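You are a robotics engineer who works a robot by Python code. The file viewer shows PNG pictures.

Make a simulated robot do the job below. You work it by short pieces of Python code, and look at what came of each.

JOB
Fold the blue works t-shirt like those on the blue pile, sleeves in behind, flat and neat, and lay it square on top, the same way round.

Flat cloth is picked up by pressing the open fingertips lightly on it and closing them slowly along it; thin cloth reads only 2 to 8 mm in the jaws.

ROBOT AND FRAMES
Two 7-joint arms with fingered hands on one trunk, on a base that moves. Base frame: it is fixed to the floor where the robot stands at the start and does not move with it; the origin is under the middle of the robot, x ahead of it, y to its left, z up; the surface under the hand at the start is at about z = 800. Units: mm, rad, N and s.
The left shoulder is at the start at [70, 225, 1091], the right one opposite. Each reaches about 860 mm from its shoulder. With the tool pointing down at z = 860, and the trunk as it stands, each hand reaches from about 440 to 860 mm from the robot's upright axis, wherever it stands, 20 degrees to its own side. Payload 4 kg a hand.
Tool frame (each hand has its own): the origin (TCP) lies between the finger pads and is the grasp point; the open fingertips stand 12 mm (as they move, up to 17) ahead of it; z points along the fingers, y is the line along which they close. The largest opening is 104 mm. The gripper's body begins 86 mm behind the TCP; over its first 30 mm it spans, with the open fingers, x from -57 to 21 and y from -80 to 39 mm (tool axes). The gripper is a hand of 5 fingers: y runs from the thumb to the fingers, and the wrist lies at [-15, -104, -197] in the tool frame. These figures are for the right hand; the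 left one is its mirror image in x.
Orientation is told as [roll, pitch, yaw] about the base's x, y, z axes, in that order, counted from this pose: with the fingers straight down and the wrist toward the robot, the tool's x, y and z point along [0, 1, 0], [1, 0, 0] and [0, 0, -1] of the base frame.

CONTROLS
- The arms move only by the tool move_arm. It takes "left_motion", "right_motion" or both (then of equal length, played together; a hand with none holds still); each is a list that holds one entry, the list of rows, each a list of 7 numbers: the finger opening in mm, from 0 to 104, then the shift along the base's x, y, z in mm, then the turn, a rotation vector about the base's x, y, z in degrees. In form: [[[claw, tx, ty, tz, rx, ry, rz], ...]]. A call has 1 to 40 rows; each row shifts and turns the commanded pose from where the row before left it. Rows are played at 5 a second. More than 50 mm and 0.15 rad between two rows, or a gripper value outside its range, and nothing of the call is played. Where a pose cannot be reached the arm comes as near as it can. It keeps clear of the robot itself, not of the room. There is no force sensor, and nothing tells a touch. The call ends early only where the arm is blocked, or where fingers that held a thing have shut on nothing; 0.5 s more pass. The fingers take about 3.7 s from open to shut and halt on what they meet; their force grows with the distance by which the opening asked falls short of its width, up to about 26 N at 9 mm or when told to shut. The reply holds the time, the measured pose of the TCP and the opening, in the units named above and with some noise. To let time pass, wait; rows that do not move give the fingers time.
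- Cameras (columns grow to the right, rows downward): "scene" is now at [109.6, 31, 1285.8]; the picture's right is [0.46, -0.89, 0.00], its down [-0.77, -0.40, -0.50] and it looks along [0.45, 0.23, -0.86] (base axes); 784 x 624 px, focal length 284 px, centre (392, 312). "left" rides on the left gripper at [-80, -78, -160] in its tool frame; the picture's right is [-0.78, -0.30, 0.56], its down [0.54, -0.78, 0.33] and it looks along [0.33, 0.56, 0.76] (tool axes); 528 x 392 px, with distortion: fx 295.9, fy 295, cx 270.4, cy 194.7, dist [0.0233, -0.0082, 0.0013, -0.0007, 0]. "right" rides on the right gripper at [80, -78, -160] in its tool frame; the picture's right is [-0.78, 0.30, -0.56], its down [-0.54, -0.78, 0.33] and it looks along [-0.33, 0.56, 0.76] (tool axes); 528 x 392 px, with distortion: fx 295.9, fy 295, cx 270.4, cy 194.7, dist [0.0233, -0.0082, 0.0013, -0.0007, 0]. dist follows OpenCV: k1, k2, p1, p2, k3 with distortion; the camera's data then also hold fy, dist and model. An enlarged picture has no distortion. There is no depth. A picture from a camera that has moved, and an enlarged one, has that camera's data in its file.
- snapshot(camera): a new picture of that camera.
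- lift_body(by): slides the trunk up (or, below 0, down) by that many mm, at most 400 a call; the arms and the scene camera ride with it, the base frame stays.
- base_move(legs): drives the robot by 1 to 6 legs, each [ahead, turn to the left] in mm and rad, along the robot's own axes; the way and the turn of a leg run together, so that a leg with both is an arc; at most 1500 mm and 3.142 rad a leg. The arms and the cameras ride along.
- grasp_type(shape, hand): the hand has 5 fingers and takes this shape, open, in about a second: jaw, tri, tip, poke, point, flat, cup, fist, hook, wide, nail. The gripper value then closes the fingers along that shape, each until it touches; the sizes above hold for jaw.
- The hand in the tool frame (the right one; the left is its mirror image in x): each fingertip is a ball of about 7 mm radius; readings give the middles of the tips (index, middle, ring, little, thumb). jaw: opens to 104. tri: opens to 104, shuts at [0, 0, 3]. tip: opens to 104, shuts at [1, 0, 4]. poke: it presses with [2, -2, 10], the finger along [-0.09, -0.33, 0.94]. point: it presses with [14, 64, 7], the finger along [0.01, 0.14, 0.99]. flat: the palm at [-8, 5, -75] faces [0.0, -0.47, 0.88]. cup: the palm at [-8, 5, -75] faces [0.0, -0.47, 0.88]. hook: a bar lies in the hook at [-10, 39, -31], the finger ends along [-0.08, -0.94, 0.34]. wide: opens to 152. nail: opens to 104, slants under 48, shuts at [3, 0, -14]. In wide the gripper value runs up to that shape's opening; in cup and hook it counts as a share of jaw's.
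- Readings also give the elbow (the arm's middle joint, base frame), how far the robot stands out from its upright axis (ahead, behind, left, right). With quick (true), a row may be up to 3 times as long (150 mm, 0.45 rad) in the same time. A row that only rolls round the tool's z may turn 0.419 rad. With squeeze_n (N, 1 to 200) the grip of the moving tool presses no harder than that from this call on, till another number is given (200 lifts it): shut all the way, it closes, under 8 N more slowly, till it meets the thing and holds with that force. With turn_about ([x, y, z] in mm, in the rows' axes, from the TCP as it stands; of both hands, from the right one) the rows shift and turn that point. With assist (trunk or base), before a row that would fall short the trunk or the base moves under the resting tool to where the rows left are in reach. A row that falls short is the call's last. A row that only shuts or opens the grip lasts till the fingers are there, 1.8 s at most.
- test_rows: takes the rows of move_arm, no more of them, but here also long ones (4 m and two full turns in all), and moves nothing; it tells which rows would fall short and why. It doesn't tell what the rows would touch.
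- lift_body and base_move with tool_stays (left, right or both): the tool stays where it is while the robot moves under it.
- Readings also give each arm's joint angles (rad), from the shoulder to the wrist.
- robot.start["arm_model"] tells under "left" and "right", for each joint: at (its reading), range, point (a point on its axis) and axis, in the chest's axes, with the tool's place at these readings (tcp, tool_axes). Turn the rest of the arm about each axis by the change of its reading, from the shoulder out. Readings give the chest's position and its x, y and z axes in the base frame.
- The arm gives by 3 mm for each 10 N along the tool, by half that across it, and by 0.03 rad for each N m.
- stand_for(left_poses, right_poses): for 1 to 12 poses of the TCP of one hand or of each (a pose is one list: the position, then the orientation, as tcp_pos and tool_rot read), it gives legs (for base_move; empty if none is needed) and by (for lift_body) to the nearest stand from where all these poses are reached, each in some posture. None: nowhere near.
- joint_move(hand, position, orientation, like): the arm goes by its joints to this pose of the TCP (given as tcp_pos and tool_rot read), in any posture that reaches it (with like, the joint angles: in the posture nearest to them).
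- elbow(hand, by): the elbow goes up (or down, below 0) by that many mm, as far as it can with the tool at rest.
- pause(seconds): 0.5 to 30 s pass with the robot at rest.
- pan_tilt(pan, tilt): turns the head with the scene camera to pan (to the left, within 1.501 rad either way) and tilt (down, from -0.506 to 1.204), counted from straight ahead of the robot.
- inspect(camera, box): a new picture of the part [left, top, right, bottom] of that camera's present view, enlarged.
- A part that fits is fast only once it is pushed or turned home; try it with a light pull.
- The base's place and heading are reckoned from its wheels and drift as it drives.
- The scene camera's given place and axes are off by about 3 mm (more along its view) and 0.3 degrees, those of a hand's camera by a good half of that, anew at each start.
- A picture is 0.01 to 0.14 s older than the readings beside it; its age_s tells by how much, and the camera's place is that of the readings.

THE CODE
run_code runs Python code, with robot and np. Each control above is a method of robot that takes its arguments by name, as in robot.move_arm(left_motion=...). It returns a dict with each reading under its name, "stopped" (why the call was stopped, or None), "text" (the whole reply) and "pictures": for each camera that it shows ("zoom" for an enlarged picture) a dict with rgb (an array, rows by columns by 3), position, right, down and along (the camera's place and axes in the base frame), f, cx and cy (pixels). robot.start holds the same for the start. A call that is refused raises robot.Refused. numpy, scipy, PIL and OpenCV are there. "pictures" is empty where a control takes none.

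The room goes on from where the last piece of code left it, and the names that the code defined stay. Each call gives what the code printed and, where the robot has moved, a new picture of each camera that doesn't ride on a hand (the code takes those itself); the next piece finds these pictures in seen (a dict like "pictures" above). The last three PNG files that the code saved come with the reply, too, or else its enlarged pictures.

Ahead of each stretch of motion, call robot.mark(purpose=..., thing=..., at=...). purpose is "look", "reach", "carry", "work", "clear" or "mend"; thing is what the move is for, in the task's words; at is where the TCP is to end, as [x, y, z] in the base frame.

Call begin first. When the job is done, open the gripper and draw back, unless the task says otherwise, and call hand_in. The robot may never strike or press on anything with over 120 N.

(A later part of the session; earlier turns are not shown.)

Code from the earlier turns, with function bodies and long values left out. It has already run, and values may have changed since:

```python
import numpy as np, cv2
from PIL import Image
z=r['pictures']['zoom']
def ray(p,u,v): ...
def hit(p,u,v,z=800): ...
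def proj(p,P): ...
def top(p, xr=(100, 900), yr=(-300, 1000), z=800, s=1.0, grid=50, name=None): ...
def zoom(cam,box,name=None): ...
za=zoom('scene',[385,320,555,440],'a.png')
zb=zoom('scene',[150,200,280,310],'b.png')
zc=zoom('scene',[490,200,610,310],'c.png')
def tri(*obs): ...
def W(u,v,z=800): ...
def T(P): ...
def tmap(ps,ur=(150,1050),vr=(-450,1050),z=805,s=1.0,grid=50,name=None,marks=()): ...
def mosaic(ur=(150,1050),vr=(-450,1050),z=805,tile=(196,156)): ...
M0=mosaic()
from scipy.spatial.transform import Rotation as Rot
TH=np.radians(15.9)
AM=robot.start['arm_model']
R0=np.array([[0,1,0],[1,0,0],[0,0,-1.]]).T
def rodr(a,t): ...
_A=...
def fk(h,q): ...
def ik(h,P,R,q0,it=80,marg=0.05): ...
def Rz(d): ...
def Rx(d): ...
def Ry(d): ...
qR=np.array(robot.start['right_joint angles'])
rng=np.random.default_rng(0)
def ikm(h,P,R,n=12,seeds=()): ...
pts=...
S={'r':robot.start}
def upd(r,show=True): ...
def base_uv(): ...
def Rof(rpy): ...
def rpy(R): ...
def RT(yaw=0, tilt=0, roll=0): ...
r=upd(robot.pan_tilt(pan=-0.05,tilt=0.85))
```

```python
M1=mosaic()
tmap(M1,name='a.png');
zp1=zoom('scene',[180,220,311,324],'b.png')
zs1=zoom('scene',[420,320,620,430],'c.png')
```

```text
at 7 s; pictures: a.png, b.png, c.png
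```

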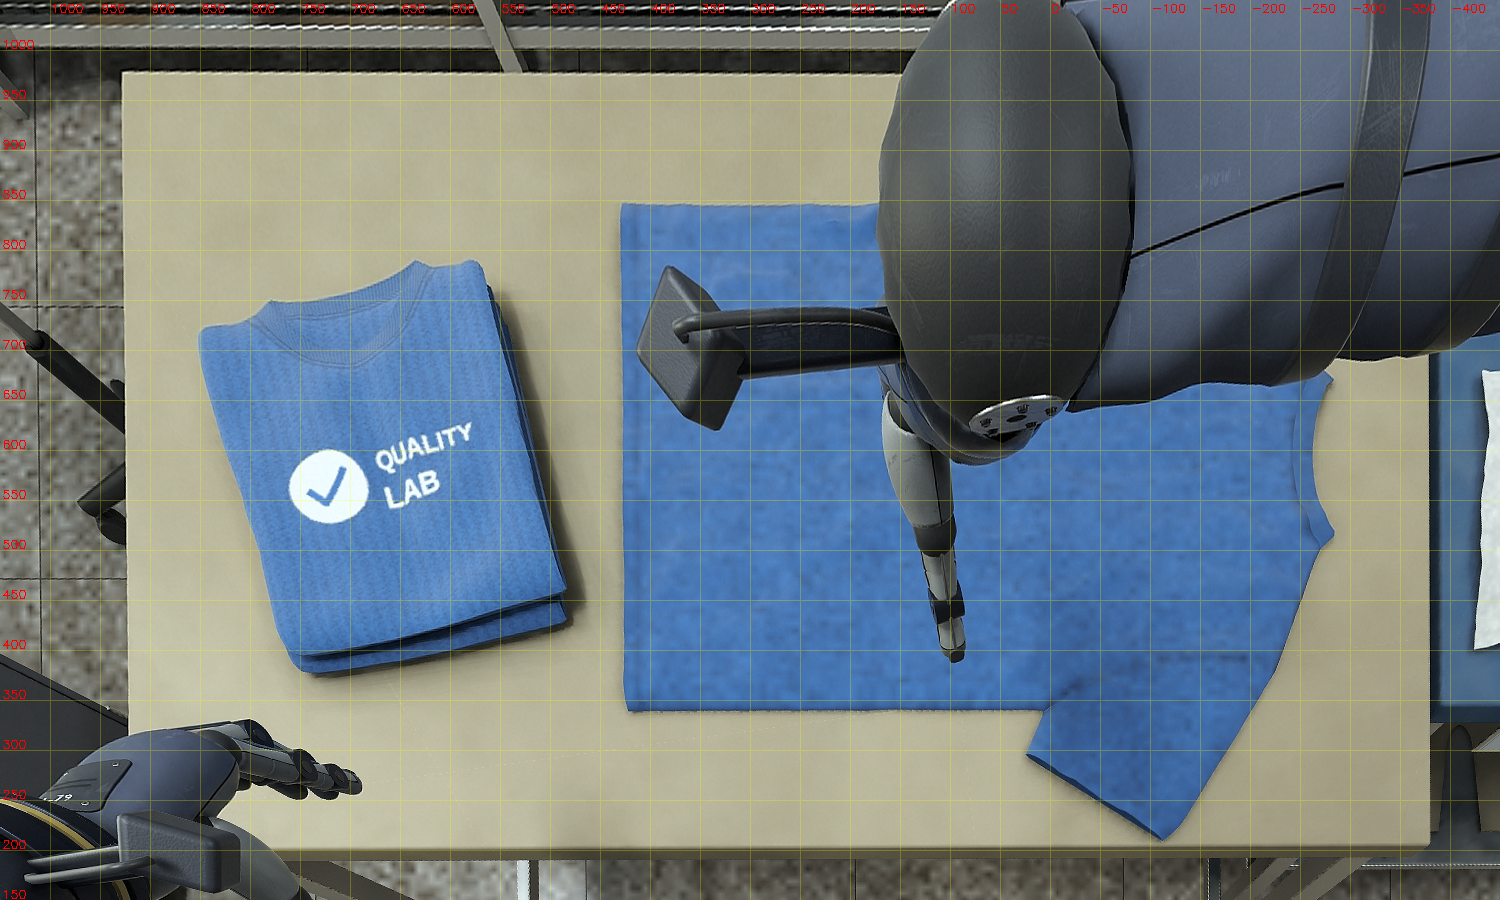

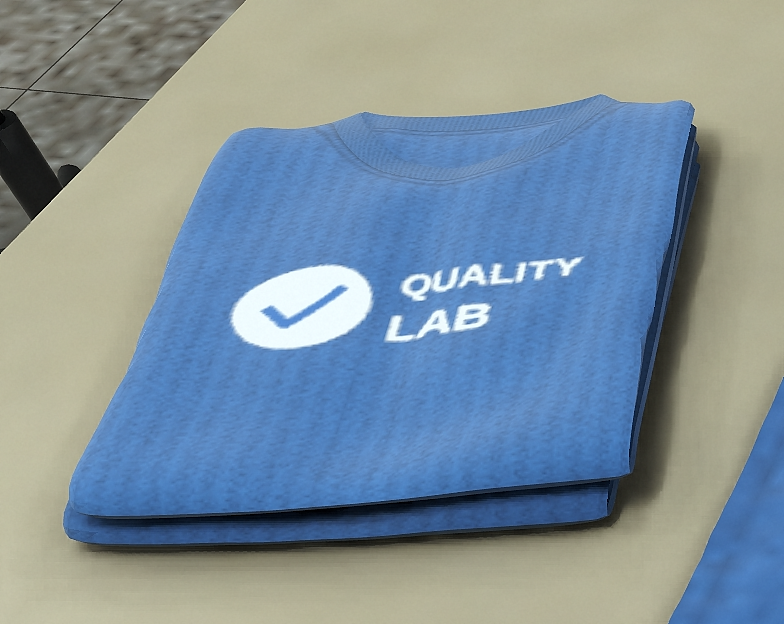

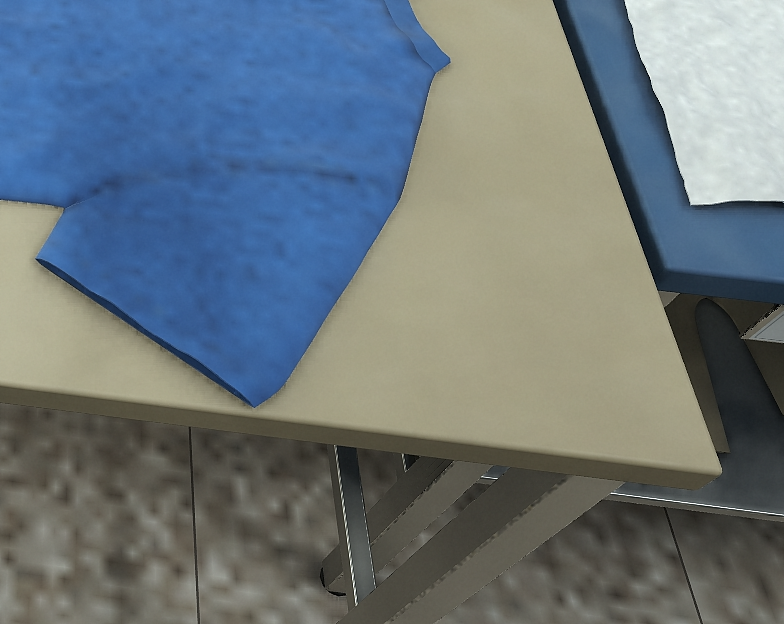

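```python
def tt(name,*o):
    X,res=tri(*o);print(name,T(X).round(1),res)
tt('sleeve tip',(za,413,520),(zs1,255,407))
tt('sleeve corner',(za,68,213),(zs1,36,260))
tt('armpit',(za,133,123),(zs1,64,208))
tt('collar',(zc,491,499),(zs1,450,61))
tt('pile collar L',(z,372,131),(zp1,364,112))
tt('pile collar R',(z,571,124),(zp1,602,94))
tt('pile Y',(z,517,264),(zp1,582,257))
tt('pile L',(z,345,331),(zp1,385,342))
tt('pile tick',(z,259,315),(zp1,282,328))
tt('pile near R',(z,523,459),(zp1,630,473))
tt('pile far R',(z,636,135),(zp1,693,105))
for nm,uv in dict(nearL=(72,511),farL=(232,132),farR=(693,105),nearR=(630,473),colL=(364,112),colR=(602,94)).items():
    print(nm,[T(hit(zp1,*uv,z=zz)).round(0) for zz in (825,835)])
```

```text
sleeve tip [ 210.6 -113.7  804.2] [1. 1.]
sleeve corner [299.2  23.5 798.2] [0.4 0.4]
armpit [342.6   5.5 799.2] [1.3 1.3]
collar [ 502.  -276.2  821.1] [1.4 1.4]
pile collar L [724.3 758.5 825.4] [0.8 0.8]
pile collar R [773.9 623.7 817.9] [0.7 0.7]
pile Y [595.9 557.6 834.3] [0.7 0.7]
pile L [519.4 640.2 828. ] [1. 1.]
pile tick [516.  695.2 834.4] [0.9 0.9]
pile near R [442.9 470.3 827.1] [0.5 0.5]
pile far R [751.1 550.3 831.7] [0.7 0.7]
nearL [array([381., 737., 825.]), array([373., 726., 835.])]
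farL [array([692., 829., 825.]), array([679., 817., 835.])]
farR [array([759., 555., 825.]), array([745., 547., 835.])]
nearR [array([444., 471., 825.]), array([435., 465., 835.])]
colL [array([724., 758., 825.]), array([710., 747., 835.])]
colR [array([763., 617., 825.]), array([749., 608., 835.])]
at 7 s; pictures: none, as the robot has not moved
```

```python
from scipy.interpolate import CubicSpline, PchipInterpolator
from scipy.spatial.transform import Slerp
def cur(h):
    r=S['r'];return np.array(r[h+'_tcp_pos'],float),Rof(r[h+'_tool_rot'])
GR={'left':104,'right':104}
def ease(n,a=0.25):
    t=np.linspace(0,1,1001);v=np.clip(np.minimum(t,1-t)/a,0,1);v=0.15+0.85*np.sin(v*np.pi/2);s=np.cumsum(v);s=(s-s[0])/(s[-1]-s[0])
    return np.interp(np.arange(1,n+1)/n,t,s)
def path(h,wps,n,ts=None,easing=True):
    # wps: list of (UVZ, R, opening) after the present pose
    p,R=cur(h)
    P=np.array([p]+[W(*w[0]) for w in wps]);Rs=[R]+[w[1] for w in wps];G=[GR[h]]+[w[2] for w in wps]
    if ts is None:
        d=np.r_[0,np.cumsum(np.linalg.norm(np.diff(P,axis=0),axis=1)+1e-3)];ts=d/d[-1]
    else: ts=np.r_[0,ts]
    s=ease(n) if easing else np.arange(1,n+1)/n
    pos=PchipInterpolator(ts,P)(s);rot=Slerp(ts,Rot.from_matrix(Rs))(np.clip(s,0,1)).as_matrix();g=np.interp(s,ts,G)
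    return list(zip(pos,rot,g))
def rows(h,pl):
    p,R=cur(h);out=[]
    for P,Rn,g in pl:
        out.append([float(g)]+[float(x) for x in P-p]+[float(x) for x in np.degrees(Rot.from_matrix(Rn@R.T).as_rotvec())]);p,R=P,Rn
    return out
def kw(L=None,Rr=None):
    k={}
    if L is not None: k['left_motion']=[rows('left',L)]
    if Rr is not None: k['right_motion']=[rows('right',Rr)]
    return k
def test(L=None,Rr=None):
    k=kw(L,Rr)
    for n,v in k.items():
        a=np.array(v[0]);print(n,'max step',np.linalg.norm(a[:,1:4],axis=1).max().round(1),np.linalg.norm(a[:,4:],axis=1).max().round(1))
    t=robot.test_rows(**k)['text'];print(t);return t
def go(L=None,Rr=None,**o):
    r=robot.move_arm(**kw(L,Rr),**o)
    if L is not None: GR['left']=L[-1][2]
    if Rr is not None: GR['right']=Rr[-1][2]
    return upd(r)
def rel(L=None,Rr=None,show=True,**o):
    # rows of (opening,dU,dV,dZ)
    k={}
    for h,x in (('left',L),('right',Rr)):
        if x is not None:
            k[h+'_motion']=[[[float(a[0])]+[float(b) for b in W(a[1],a[2],a[3])]+[0,0,0] for a in x]];GR[h]=x[-1][0]
    return upd(robot.move_arm(**k,**o),show)
def tips(h):
    p,R=cur(h);return T(np.array(S['r'][h+'_fingertips'])@R.T+p).round(1)
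# dry run of the whole near fold
LL=path('left',[((380,400,850),RT(),50),((380,400,815),RT(),50),((190,400,870),RT(),0),((264,400,900),RT(),0),((345,400,825),RT(),0)],40,ts=[.25,.35,.55,.75,1],easing=False)
RR=path('right',[((254,-111,850),RT(),50),((254,-111,815),RT(),50),((64,-111,870),RT(),0),((264,-111,1000),RT(),0),((470,-111,825),RT(),0)],40,ts=[.25,.35,.55,.75,1],easing=False)
test(LL,RR)
L=path('left',[((330,410,900),RT(2),55),((378,401,845),RT(),50)],13,ts=[.75,1])
Rr=path('right',[((256,-85,905),RT(2),55),((252,-112,845),RT(),50)],13,ts=[.75,1])
test(L,Rr)
```

```text
left_motion max step 55.5 1.1
right_motion max step 44.9 1.1
right hand would fall short: row 15, 16, 17, 18, 19, 20, 21, 22, 23, 24, 25, 26, 27, 28 (row 15: joint 5 at its end (1 is at the shoulder); short by 4.0 mm and 0.0 rad; another posture of the arm reaches the last pose; with assist the robot looks for a place from which the rows are in reach)
left fingertips at the last pose, as now bent (base frame): [[280.0, 489.0, 822.0], [276.0, 505.0, 821.0], [272.0, 522.0, 825.0], [265.0, 536.0, 844.0], [166.0, 463.0, 823.0]]
right fingertips at the last pose, as now bent (base frame): [[536.0, 43.0, 822.0], [542.0, 27.0, 821.0], [547.0, 11.0, 825.0], [549.0, -4.0, 844.0], [425.0, 6.0, 823.0]]
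left_motion max step 37.0 1.1
right_motion max step 31.1 1.1
every row is in reach
left fingertips at the last pose, as now bent (base frame): [[311.0, 499.0, 842.0], [307.0, 516.0, 841.0], [304.0, 532.0, 845.0], [296.0, 546.0, 864.0], [197.0, 472.0, 843.0]]
right fingertips at the last pose, as now bent (base frame): [[327.0, -17.0, 842.0], [333.0, -34.0, 841.0], [338.0, -50.0, 845.0], [340.0, -65.0, 864.0], [216.0, -55.0, 843.0]]
at 7 s; pictures: scene
```

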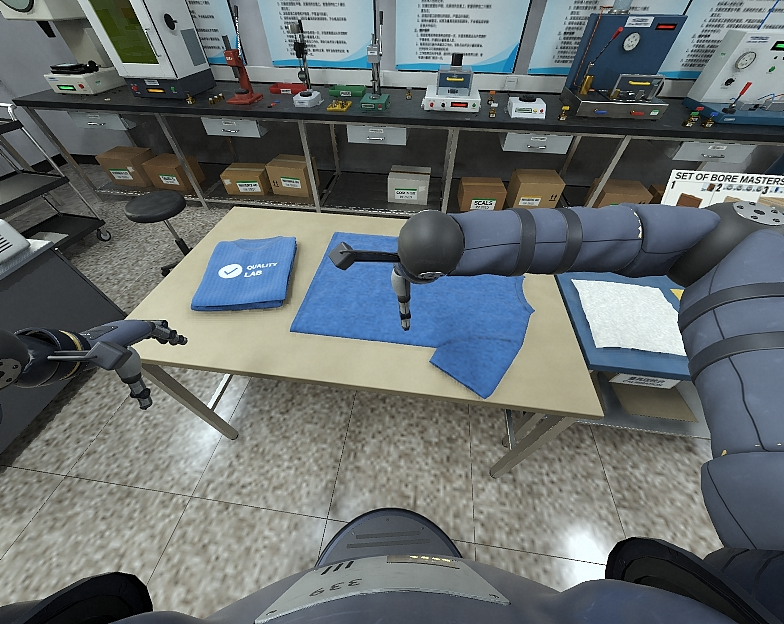

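```python
def chest(bu=None):
    if bu is None:
        return np.array(S['r']['chest position']),np.array(S['r']['chest axes']).T
    u,v,hd,zc_=bu;return W(u,v,zc_),Rz(np.degrees(TH)+hd)
def ikw(h,uvz,R,q0,bu=None,**k):
    c,Rc=chest(bu);return ik(h,Rc.T@(W(*uvz)-c),Rc.T@R,q0,**k)
qR=np.array(S['r']['right_joint angles'])
for seed in ([0.9,1.0,-1.5,2.0,0.3,-1.1,1.4],[0.4,0.9,-0.9,2.0,0.4,-1.2,0.9],[1.3,0.9,-1.7,2.0,0.5,-1.1,1.6]):
    q,e,er,pts=ikw('right',(254,-105,930),RT(),seed)
    print(q.round(2),round(e,1),pts[3].round(0))
    c,Rc=chest()
    print([T(c+Rc@fk('right',qR+(q-qR)*s)[0]).round(0).tolist() for s in np.linspace(0,1,7)])
# the present wrist posture with the hand turned outward instead
for yaw in (15,30,45):
    RR=path('right',[((254,-111,850),RT(yaw),50),((254,-111,815),RT(yaw),50),((64,-111,870),RT(yaw),0),((264,-111,1000),RT(yaw),0),((470,-111,825),RT(yaw),0)],40,ts=[.25,.35,.55,.75,1],easing=False)
    print(yaw,robot.test_rows(**kw(None,RR))['text'].split('\n')[0])
```

```text
[ 1.02  1.12 -1.4   2.3   0.54 -1.38  1.46] 0.0 [ 210. -514.  -81.]
[[263.0, 95.0, 1060.0], [153.0, 165.0, 1055.0], [126.0, 205.0, 1136.0], [203.0, 191.0, 1189.0], [300.0, 121.0, 1145.0], [326.0, 13.0, 1033.0], [254.0, -105.0, 930.0]]
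[ 0.47  0.96 -0.75  2.3   0.44 -1.54  1.16] 0.0 [ 173. -488. -172.]
[[263.0, 95.0, 1060.0], [139.0, 188.0, 1074.0], [118.0, 224.0, 1188.0], [218.0, 187.0, 1256.0], [331.0, 98.0, 1195.0], [349.0, -7.0, 1053.0], [254.0, -105.0, 930.0]]
[ 1.33  1.12 -1.75  2.31  0.56 -1.31  1.58] 0.2 [ 226. -514.  -41.]
[[263.0, 95.0, 1060.0], [159.0, 155.0, 1047.0], [127.0, 195.0, 1112.0], [193.0, 190.0, 1158.0], [284.0, 127.0, 1121.0], [314.0, 20.0, 1024.0], [254.0, -105.0, 930.0]]
15 right hand would fall short: row 17, 18, 19, 20, 21, 39, 40 (row 17: joint 5 at its end (1 is at the shoulder); short by 31.0 mm and 0.0 rad; another posture of the arm reaches the last pose; with assist the robot looks for a place from which the rows are in reach)
30 right hand would fall short: row 21, 22, 23, 24, 40 (row 21: joint 4, 5 at its end (1 is at the shoulder); short by 26.0 mm and 0.0 rad; another posture of the arm reaches the last pose; with assist the robot looks for a place from which the rows are in reach)
45 right hand would fall short: row 21, 22, 23, 35, 36, 37, 38, 39, 40 (row 21: joint 4, 5 at its end (1 is at the shoulder); short by 11.0 mm and 0.0 rad; another posture of the arm reaches the last pose; with assist the robot looks for a place from which the rows are in reach)
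at 7 s; pictures: scene
```

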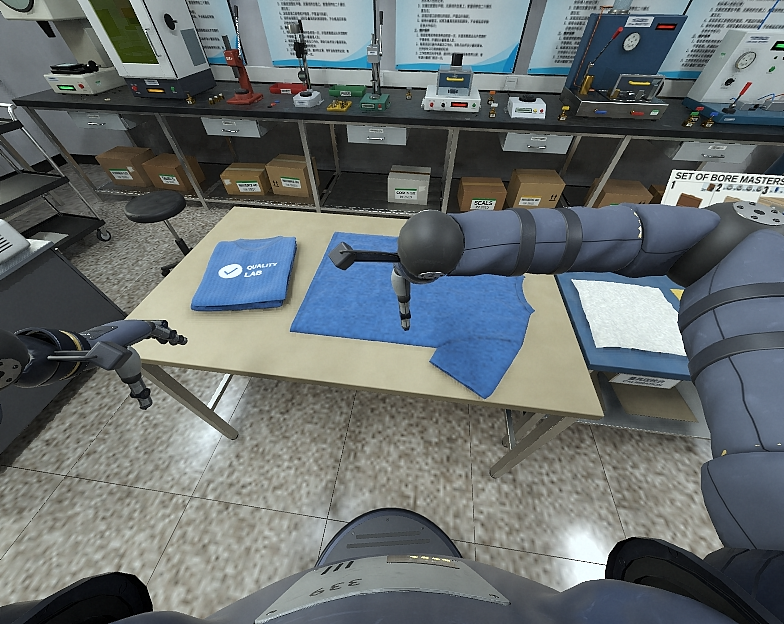

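```python
robot.mark(purpose='reach',thing='blue works t-shirt, near sleeve',at=list(W(252,-112,845)))
r=upd(robot.lift_body(by=90,tool_stays='both'))
q,e,er,pts=ikw('right',(252,-108,915),RT(),[0.8,1.0,-1.4,2.1,0.3,-1.1,1.4]);print(q.round(2),e)
try:
    r=upd(robot.joint_move(hand='right',position=list(W(252,-108,915)),orientation=[0,0,TH],like=list(q)))
except robot.Refused as ex: print('refused',ex)
LL=path('left',[((380,400,850),RT(),50),((380,400,815),RT(),50),((200,400,860),RT(),0),((274,400,900),RT(),0),((355,400,825),RT(),0)],40,ts=[.25,.35,.55,.75,1],easing=False)
RR=path('right',[((254,-111,850),RT(),50),((254,-111,815),RT(),50),((74,-111,860),RT(),0),((274,-111,1000),RT(),0),((480,-111,825),RT(),0)],40,ts=[.25,.35,.55,.75,1],easing=False)
test(LL,RR)
```

```text
t 9.4 stopped None
  left UVZ [  85.5  481.2 1016.3] rot [ 0.   0.1 10.7] w 103.7 q [-0.33  0.73  0.36  2.32  0.71 -1.38  0.27]
  right UVZ [ 263.3   95.3 1058.2] rot [-0.1  0.  10.7] w 103.7 q [ 1.48  0.5  -1.72  2.04 -2.38  1.45 -1.5 ]
[ 0.75  1.04 -1.4   2.12  0.26 -1.22  1.51] 0.030340090163536858
t 13.5 stopped None
  left UVZ [  85.7  481.1 1017.3] rot [ 0.   0.1 10.7] w 103.7 q [-0.33  0.73  0.36  2.32  0.71 -1.39  0.27]
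  right UVZ [ 252.1 -108.2  915.1] rot [-0.1  0.  -0. ] w 103.7 q [ 0.7   1.03 -1.34  2.12  0.26 -1.23  1.48]
left_motion max step 55.4 1.1
right_motion max step 40.2 0.0
every row is in reach
left fingertips at the last pose, as now bent (base frame): [[289.0, 492.0, 822.0], [285.0, 509.0, 821.0], [282.0, 525.0, 825.0], [275.0, 539.0, 844.0], [175.0, 466.0, 823.0]]
right fingertips at the last pose, as now bent (base frame): [[546.0, 47.0, 822.0], [552.0, 30.0, 821.0], [556.0, 14.0, 825.0], [558.0, -1.0, 844.0], [435.0, 9.0, 823.0]]
at 13 s; pictures: scene
```

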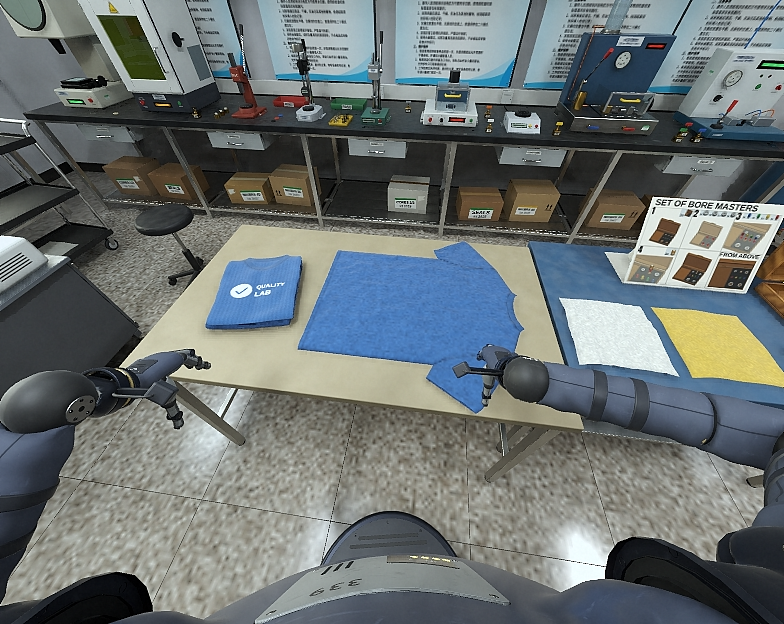

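```python
robot.mark(purpose='reach',thing='blue works t-shirt, near hem corner and sleeve',at=list(W(378,401,835)))
L=path('left',[((335,410,895),RT(2),55),((378,401,835),RT(),50)],13,ts=[.75,1])
Rr=path('right',[((252,-112,835),RT(),50)],13)
r=go(L,Rr)
print(r['left_fingertips'],r['right_fingertips'])
print(tips('left'),tips('right'))
ql=robot.snapshot(camera='left')['pictures']['left'];qr=robot.snapshot(camera='right')['pictures']['right']
def big(p,name,f=2): Image.fromarray(p['rgb']).resize((p['rgb'].shape[1]*f,p['rgb'].shape[0]*f),Image.LANCZOS).save(name)
big(ql,'a.png');big(qr,'b.png')
```

```text
t 16.5 stopped None
  left UVZ [377.8 401.7 834.6] rot [0.1 0.1 0.1] w 50.0 q [ 0.58  0.29 -0.4   1.    0.46 -0.84 -0.02]
  right UVZ [ 252.7 -111.2  834.7] rot [-0.2  0.   0.1] w 49.0 q [ 0.6   0.94 -1.39  1.9   0.1  -1.08  1.55]
[[-6.0, 32.3, 3.7], [11.3, 31.6, 4.0], [27.6, 32.9, -0.4], [43.1, 35.0, -11.7], [-0.1, -32.9, 2.7]] [[6.1, 31.4, 4.2], [-11.6, 31.9, 3.9], [-27.4, 32.4, 0.6], [-43.8, 35.4, -11.9], [-0.1, -32.6, 2.5]]
[[410.1 395.7 830.8]
 [409.4 413.  830.6]
 [410.7 429.3 835. ]
 [412.8 444.8 846.3]
 [344.9 401.5 832. ]] [[ 284.1 -105.1  830.5]
 [ 284.6 -122.7  830.8]
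 [ 285.1 -138.5  834.2]
 [ 288.2 -154.9  846.7]
 [ 220.1 -111.3  832.2]]
at 16 s; pictures: scene, a.png, b.png
```

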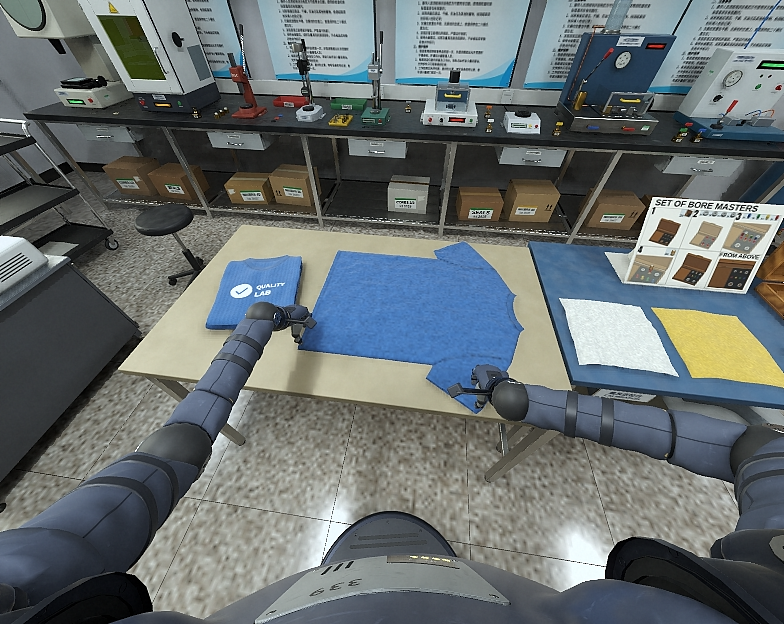

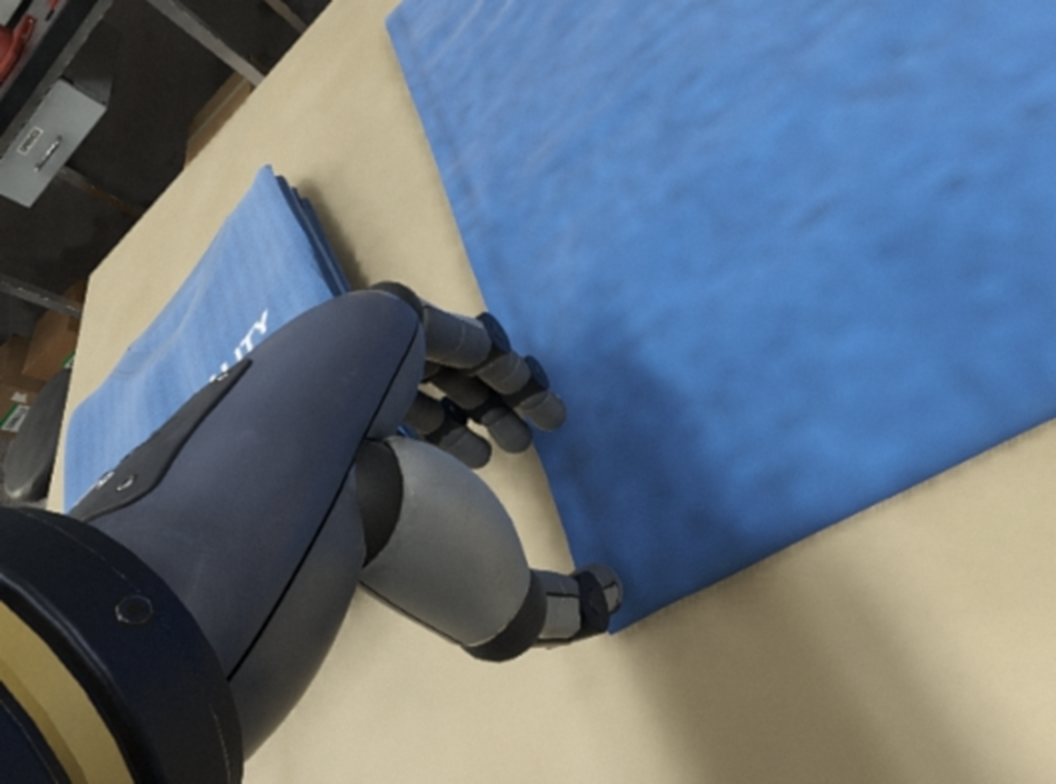

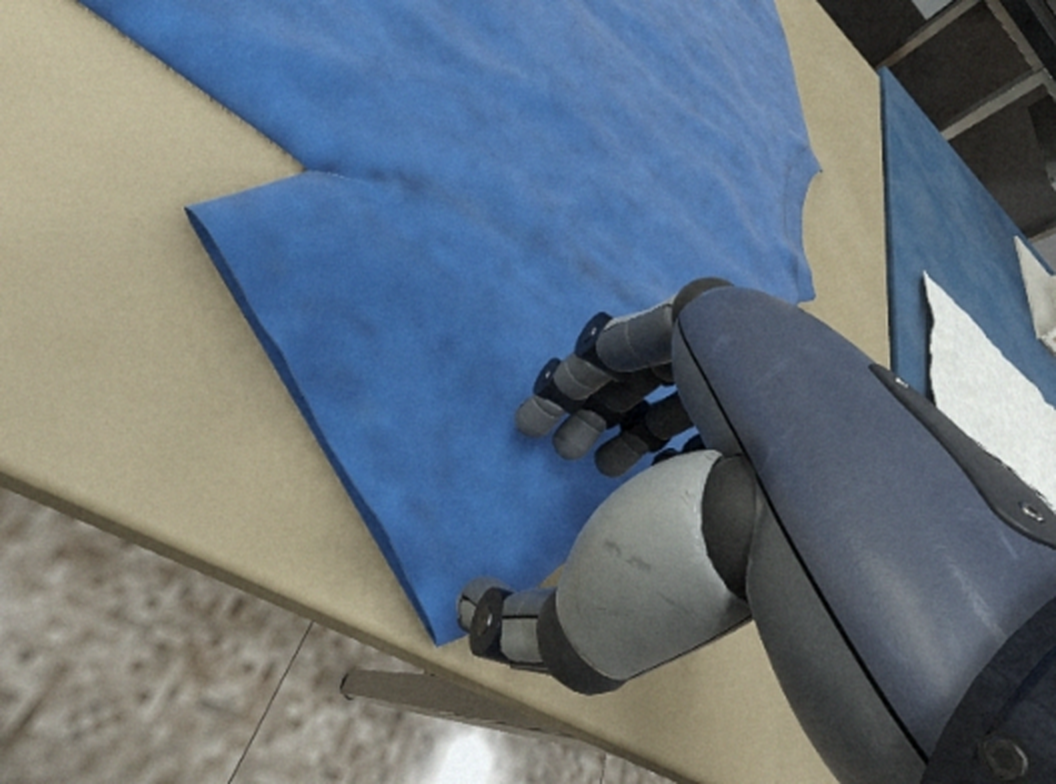

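```python
tt('sleeve tip',(za,413,520),(zs1,255,407),(qr,438/2,645/2))
tt('sleeve corner',(za,68,213),(zs1,36,260),(qr,186/2,208/2))
tt('armpit',(za,133,123),(zs1,64,208),(qr,305/2,170/2))
tt('hem corner',(zb,357,570),(ql,611/2,633/2))
for zz in (798,803,808):
    print(zz,T(hit(qr,219,322.5,zz)).round(1),T(hit(qr,93,104,zz)).round(1),T(hit(ql,305.5,316.5,zz)).round(1))
zs2=zoom('scene',[410,340,530,430],'a.png')
zh2=zoom('scene',[260,290,380,380],'b.png')
```

```text
sleeve tip [ 208.8 -112.6  807.1] [1.7 0.8 1.6]
sleeve corner [295.6  24.1 803.8] [1.7 0.3 1.9]
armpit [340.7   6.5 801.1] [2.1 1.2 2.2]
hem corner [335.6 407.3 819.4] [2.1 2.1]
798 [ 208.9 -115.8  798. ] [297.5  26.9 798. ] [341.8 416.4 798. ]
803 [ 208.1 -113.6  803. ] [294.4  25.4 803. ] [340.7 414.  803. ]
808 [ 207.2 -111.5  808. ] [291.3  24.  808. ] [339.7 411.6 808. ]
at 16 s; pictures: a.png, b.png
```

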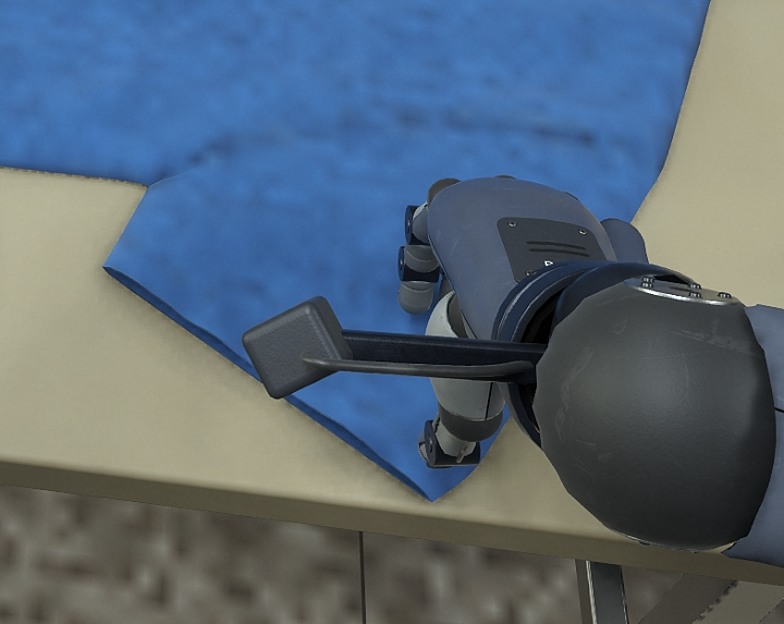

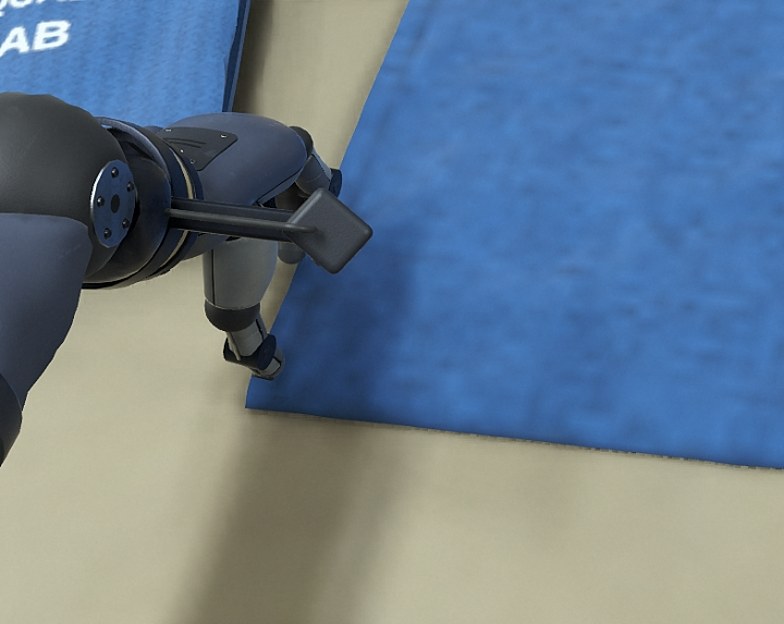

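```python
robot.mark(purpose='reach',thing='blue works t-shirt, near hem corner and sleeve',at=list(W(379,398,812)))
r=rel([(50,1,-2,-7),(50,0,-1.5,-7),(50,0,0,-4),(50,0,0,-3)],[(50,-1,-1,-7),(50,0,0,-7),(50,0,0,-4),(50,0,0,-3)])
print(r['left_fingertips'],r['right_fingertips'])
print(tips('left')[:,2],tips('right')[:,2])
```

```text
t 17.8 stopped None
  left UVZ [378.8 398.  814.5] rot [0.1 0.1 0.2] w 50.0 q [ 0.59  0.26 -0.41  0.92  0.46 -0.78 -0.04]
  right UVZ [ 251.6 -112.2  814.1] rot [-0.2 -0.1  0.1] w 49.6 q [ 0.56  0.92 -1.4   1.84  0.06 -1.04  1.57]
[[-6.0, 32.3, 3.7], [11.3, 31.6, 4.0], [27.6, 32.9, -0.4], [43.1, 35.0, -11.7], [-0.1, -32.9, 2.7]] [[6.4, 32.0, 2.5], [-11.6, 31.9, 3.9], [-27.4, 32.4, 0.6], [-43.8, 35.4, -11.9], [-0.2, -33.2, 3.1]]
[810.7 810.5 814.9 826.2 811.9] [811.6 810.3 813.6 826.2 810.9]
at 18 s; pictures: scene
```

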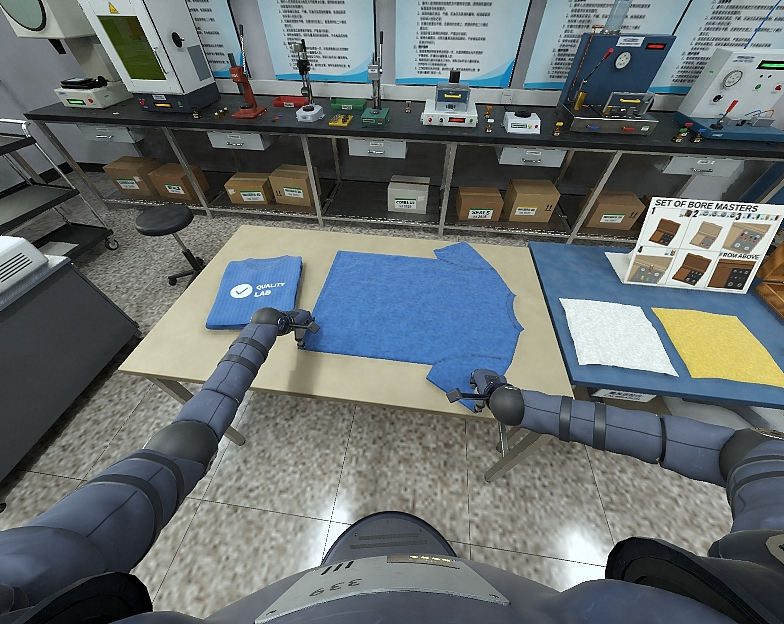

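```python
r=rel([(50,0,0,-2),(50,0,0,-2)],[(50,0,0,-2),(50,0,0,-2)])
print(r['left_fingertips'],r['right_fingertips'])
print(tips('left')[:,2],tips('right')[:,2])
def hz(h,name=None,half=75):
    q=robot.snapshot(camera=h)['pictures'][h];u,v=proj(q,cur(h)[0])
    return zoom(h,[int(u-half*1.35),int(v-half),int(u+half*1.35),int(v+half)],name)
hz('left','a.png');hz('right','b.png');
```

```text
t 18.7 stopped None
  left UVZ [379.4 398.1 812.3] rot [ 0.1 -0.2  0.2] w 50.0 q [ 0.59  0.26 -0.41  0.9   0.46 -0.76 -0.05]
  right UVZ [ 251.4 -112.1  813.2] rot [-0.1 -0.3  0.1] w 50.3 q [ 0.56  0.91 -1.39  1.84  0.06 -1.04  1.57]
[[-6.0, 32.3, 3.7], [11.2, 31.1, 2.4], [27.6, 32.9, -0.4], [43.1, 35.0, -11.7], [-0.1, -32.9, 2.7]] [[6.4, 32.0, 2.5], [-11.6, 31.9, 3.9], [-27.4, 32.4, 0.6], [-43.8, 35.4, -11.9], [-0.2, -33.2, 3.1]]
[808.7 810.  812.9 824.2 809.5] [810.8 809.5 812.8 825.4 809.9]
at 19 s; pictures: scene, a.png, b.png
```

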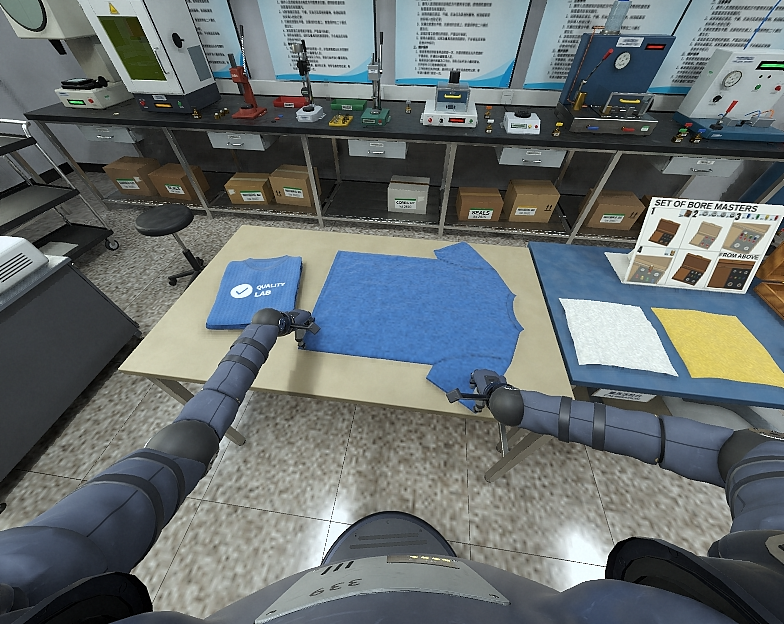

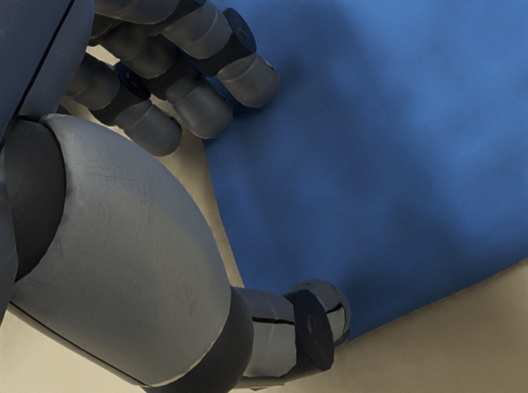

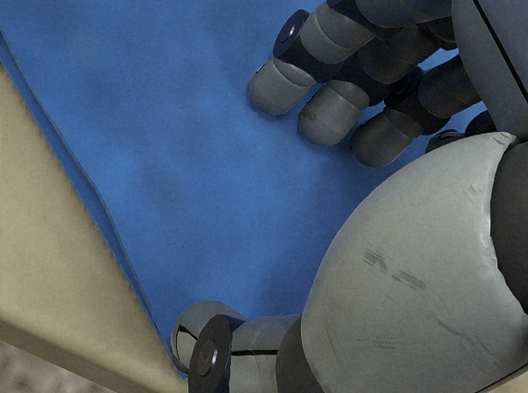

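```python
robot.mark(purpose='work',thing='blue works t-shirt, pinch the near side',at=list(W(379,398,812)))
seq=[46,42,38,34,30,26,22,18,14,0,0,0,0]
r=rel([(g,0,0,0) for g in seq],[(g,0,0,1.0 if i==0 else 0) for i,g in enumerate(seq)])
print(r['left_fingertips'],r['right_fingertips'])
hz('left','a.png');hz('right','b.png');
```

```text
t 22.7 stopped None
  left UVZ [379.2 397.5 812.2] rot [ 0.  -0.2  0.1] w 6.5 q [ 0.59  0.26 -0.41  0.91  0.47 -0.77 -0.05]
  right UVZ [ 251.3 -111.9  813. ] rot [-0.1 -0.3  0.2] w 8.2 q [ 0.56  0.91 -1.39  1.84  0.06 -1.03  1.57]
[[-2.7, 11.4, 4.2], [10.8, 7.7, 3.1], [27.0, 6.0, 0.0], [42.8, 8.2, -11.8], [0.1, -2.1, -0.2]] [[6.2, 13.0, 3.1], [-10.9, 9.8, 3.5], [-26.8, 8.0, 0.0], [-42.0, 9.2, -11.3], [1.8, -0.2, -1.0]]
at 23 s; pictures: scene, a.png, b.png
```

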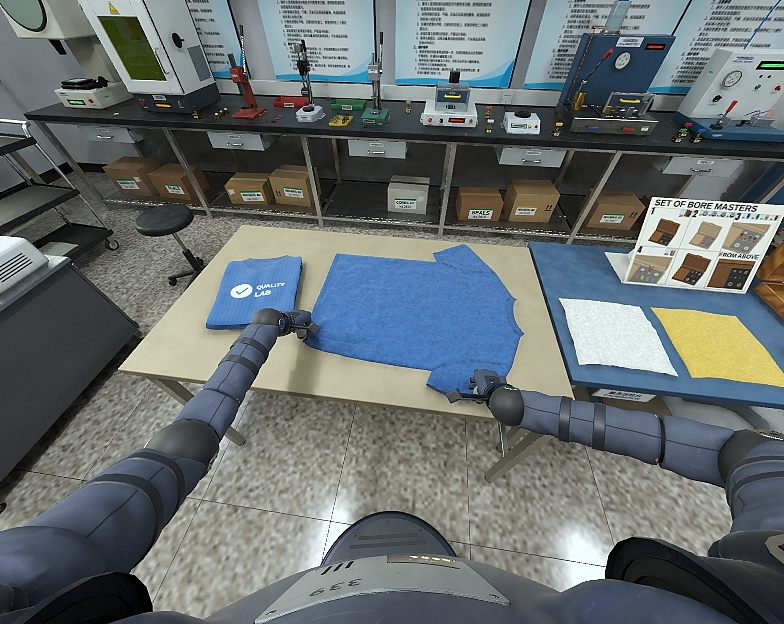

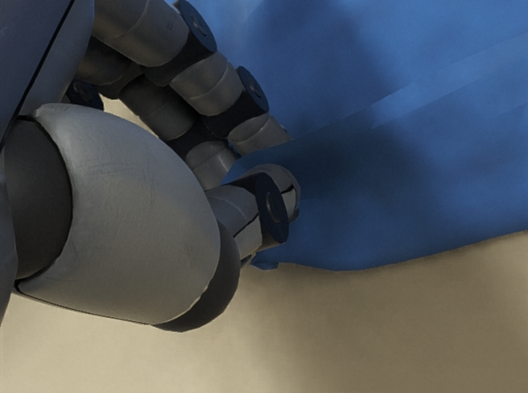

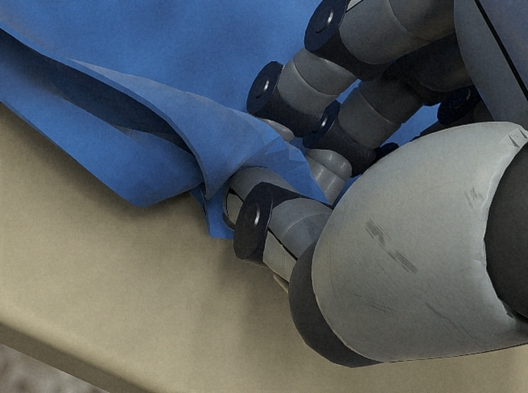

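```python
robot.mark(purpose='work',thing='blue works t-shirt, draw it closer by its near side',at=list(W(214,398,850)))
L=path('left',[((372,398,835),RT(),0),((330,398,848),RT(),0),((214,398,850),RT(),0)],16)
Rr=path('right',[((244,-112,835),RT(),0),((202,-112,848),RT(),0),((86,-112,850),RT(),0)],16)
t=test(L,Rr)
if 'every row' in t:
    r=go(L,Rr)
    M=mosaic(ur=(0,1000),vr=(-400,600));tmap(M,ur=(0,1000),vr=(-400,600),name='a.png')
    hz('left','b.png');hz('right','c.png')
```

```text
left_motion max step 15.2 0.1
right_motion max step 15.0 0.2
every row is in reach
left fingertips at the last pose, as now bent (base frame): [[109.0, 442.0, 844.0], [101.0, 454.0, 845.0], [95.0, 469.0, 848.0], [92.0, 485.0, 860.0], [94.0, 441.0, 848.0]]
right fingertips at the last pose, as now bent (base frame): [[124.0, -74.0, 844.0], [125.0, -93.0, 846.0], [127.0, -109.0, 848.0], [133.0, -123.0, 860.0], [113.0, -82.0, 849.0]]
t 26.5 stopped None
  left UVZ [214.  398.7 847.3] rot [0.1 0.  0.2] w 2.7 q [ 0.06  0.52 -0.28  1.73  0.42 -0.99  0.17]
  right UVZ [  86.  -112.3  847.8] rot [ 0.3  0.4 -0.4] w 3.1 q [ 0.31  1.03 -1.51  2.27 -0.28 -1.35  1.79]
at 27 s; pictures: scene, a.png, b.png, c.png
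```

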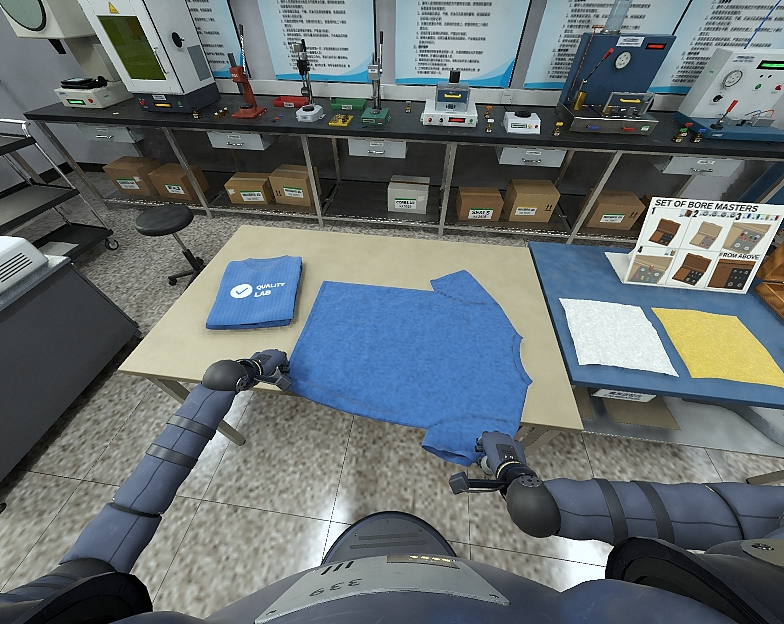

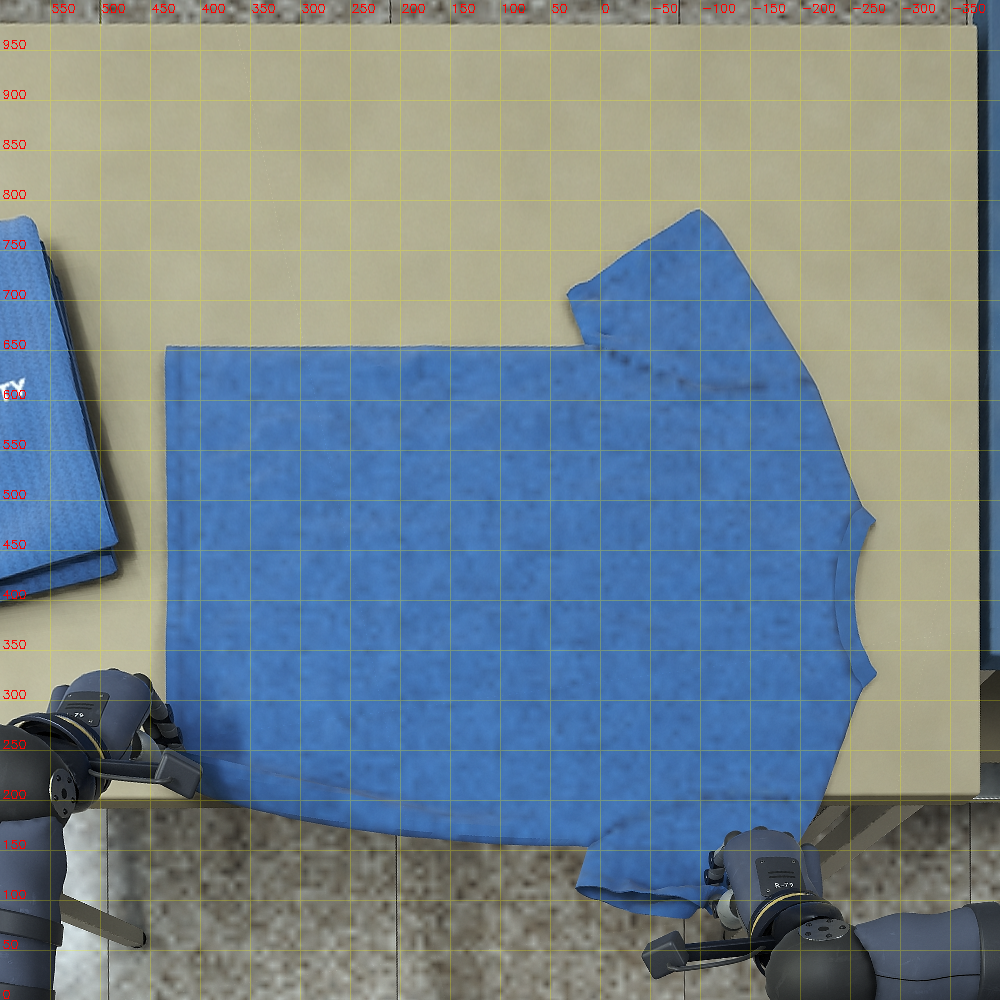

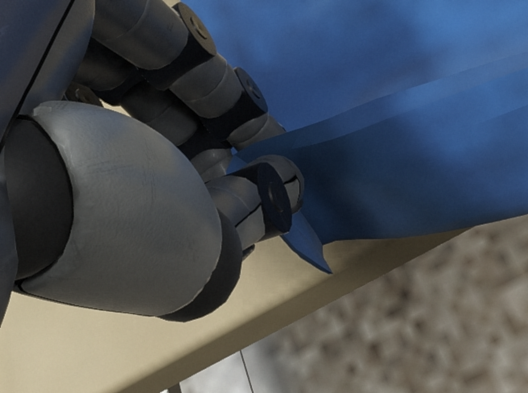

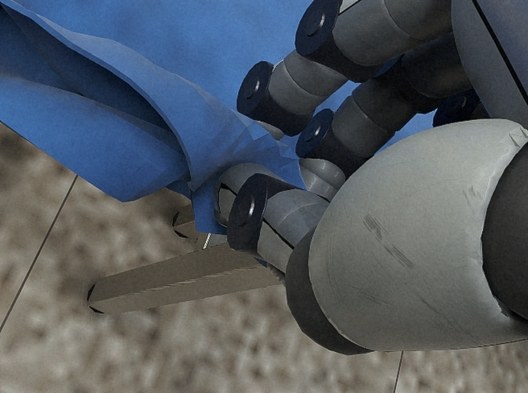

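```python
robot.mark(purpose='work',thing='blue works t-shirt, fold the near side and sleeve in',at=list(W(436,-107,826)))
def arc(c,r,hh,v0,v1,z0,z1,R0_,R1_,phis,g=0,sgn=1):
    out=[]
    sl=Slerp([0,180],Rot.from_matrix([R0_,R1_]))
    for f in phis:
        s=f/180
        out.append(((c-sgn*r*np.cos(np.radians(f)),v0+(v1-v0)*s,z0+(z1-z0)*s+hh*np.sin(np.radians(f))),sl(f).as_matrix(),g))
    return out
ph=[30,60,90,120,150,180];ts=list(np.array(ph)/180)
L=path('left',arc(263,49,26,398,401,847,826,RT(),RT(0,-15),ph),22,ts=ts)
Rr=path('right',arc(261,175,130,-112,-107,848,826,RT(),RT(0,-15),ph),22,ts=ts)
t=test(L,Rr)
if 'every row' in t:
    r=go(L,Rr)
    M=mosaic(ur=(150,850),vr=(-400,600));tmap(M,ur=(150,850),vr=(-400,600),s=1.3,name='a.png')
    hz('left','b.png',110);hz('right','c.png',110)
```

```text
left_motion max step 8.6 0.8
right_motion max step 30.2 0.8
every row is in reach
left fingertips at the last pose, as now bent (base frame): [[201.0, 472.0, 818.0], [191.0, 483.0, 823.0], [185.0, 498.0, 826.0], [186.0, 514.0, 837.0], [190.0, 469.0, 826.0]]
right fingertips at the last pose, as now bent (base frame): [[457.0, 28.0, 818.0], [457.0, 7.0, 823.0], [461.0, -8.0, 825.0], [470.0, -22.0, 836.0], [447.0, 20.0, 826.0]]
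t 31.6 stopped None
  left UVZ [311.6 400.7 825.9] rot [-0.3 15.2 -0.3] w 2.7 q [ 0.55  0.33 -0.43  1.11  0.49 -1.15  0.02]
  right UVZ [ 436.5 -106.8  825.7] rot [-0.1 14.7  0.1] w 1.7 q [ 0.89  0.54 -1.22  0.97  0.83 -0.92  0.72]
at 32 s; pictures: scene, a.png, b.png, c.png
```

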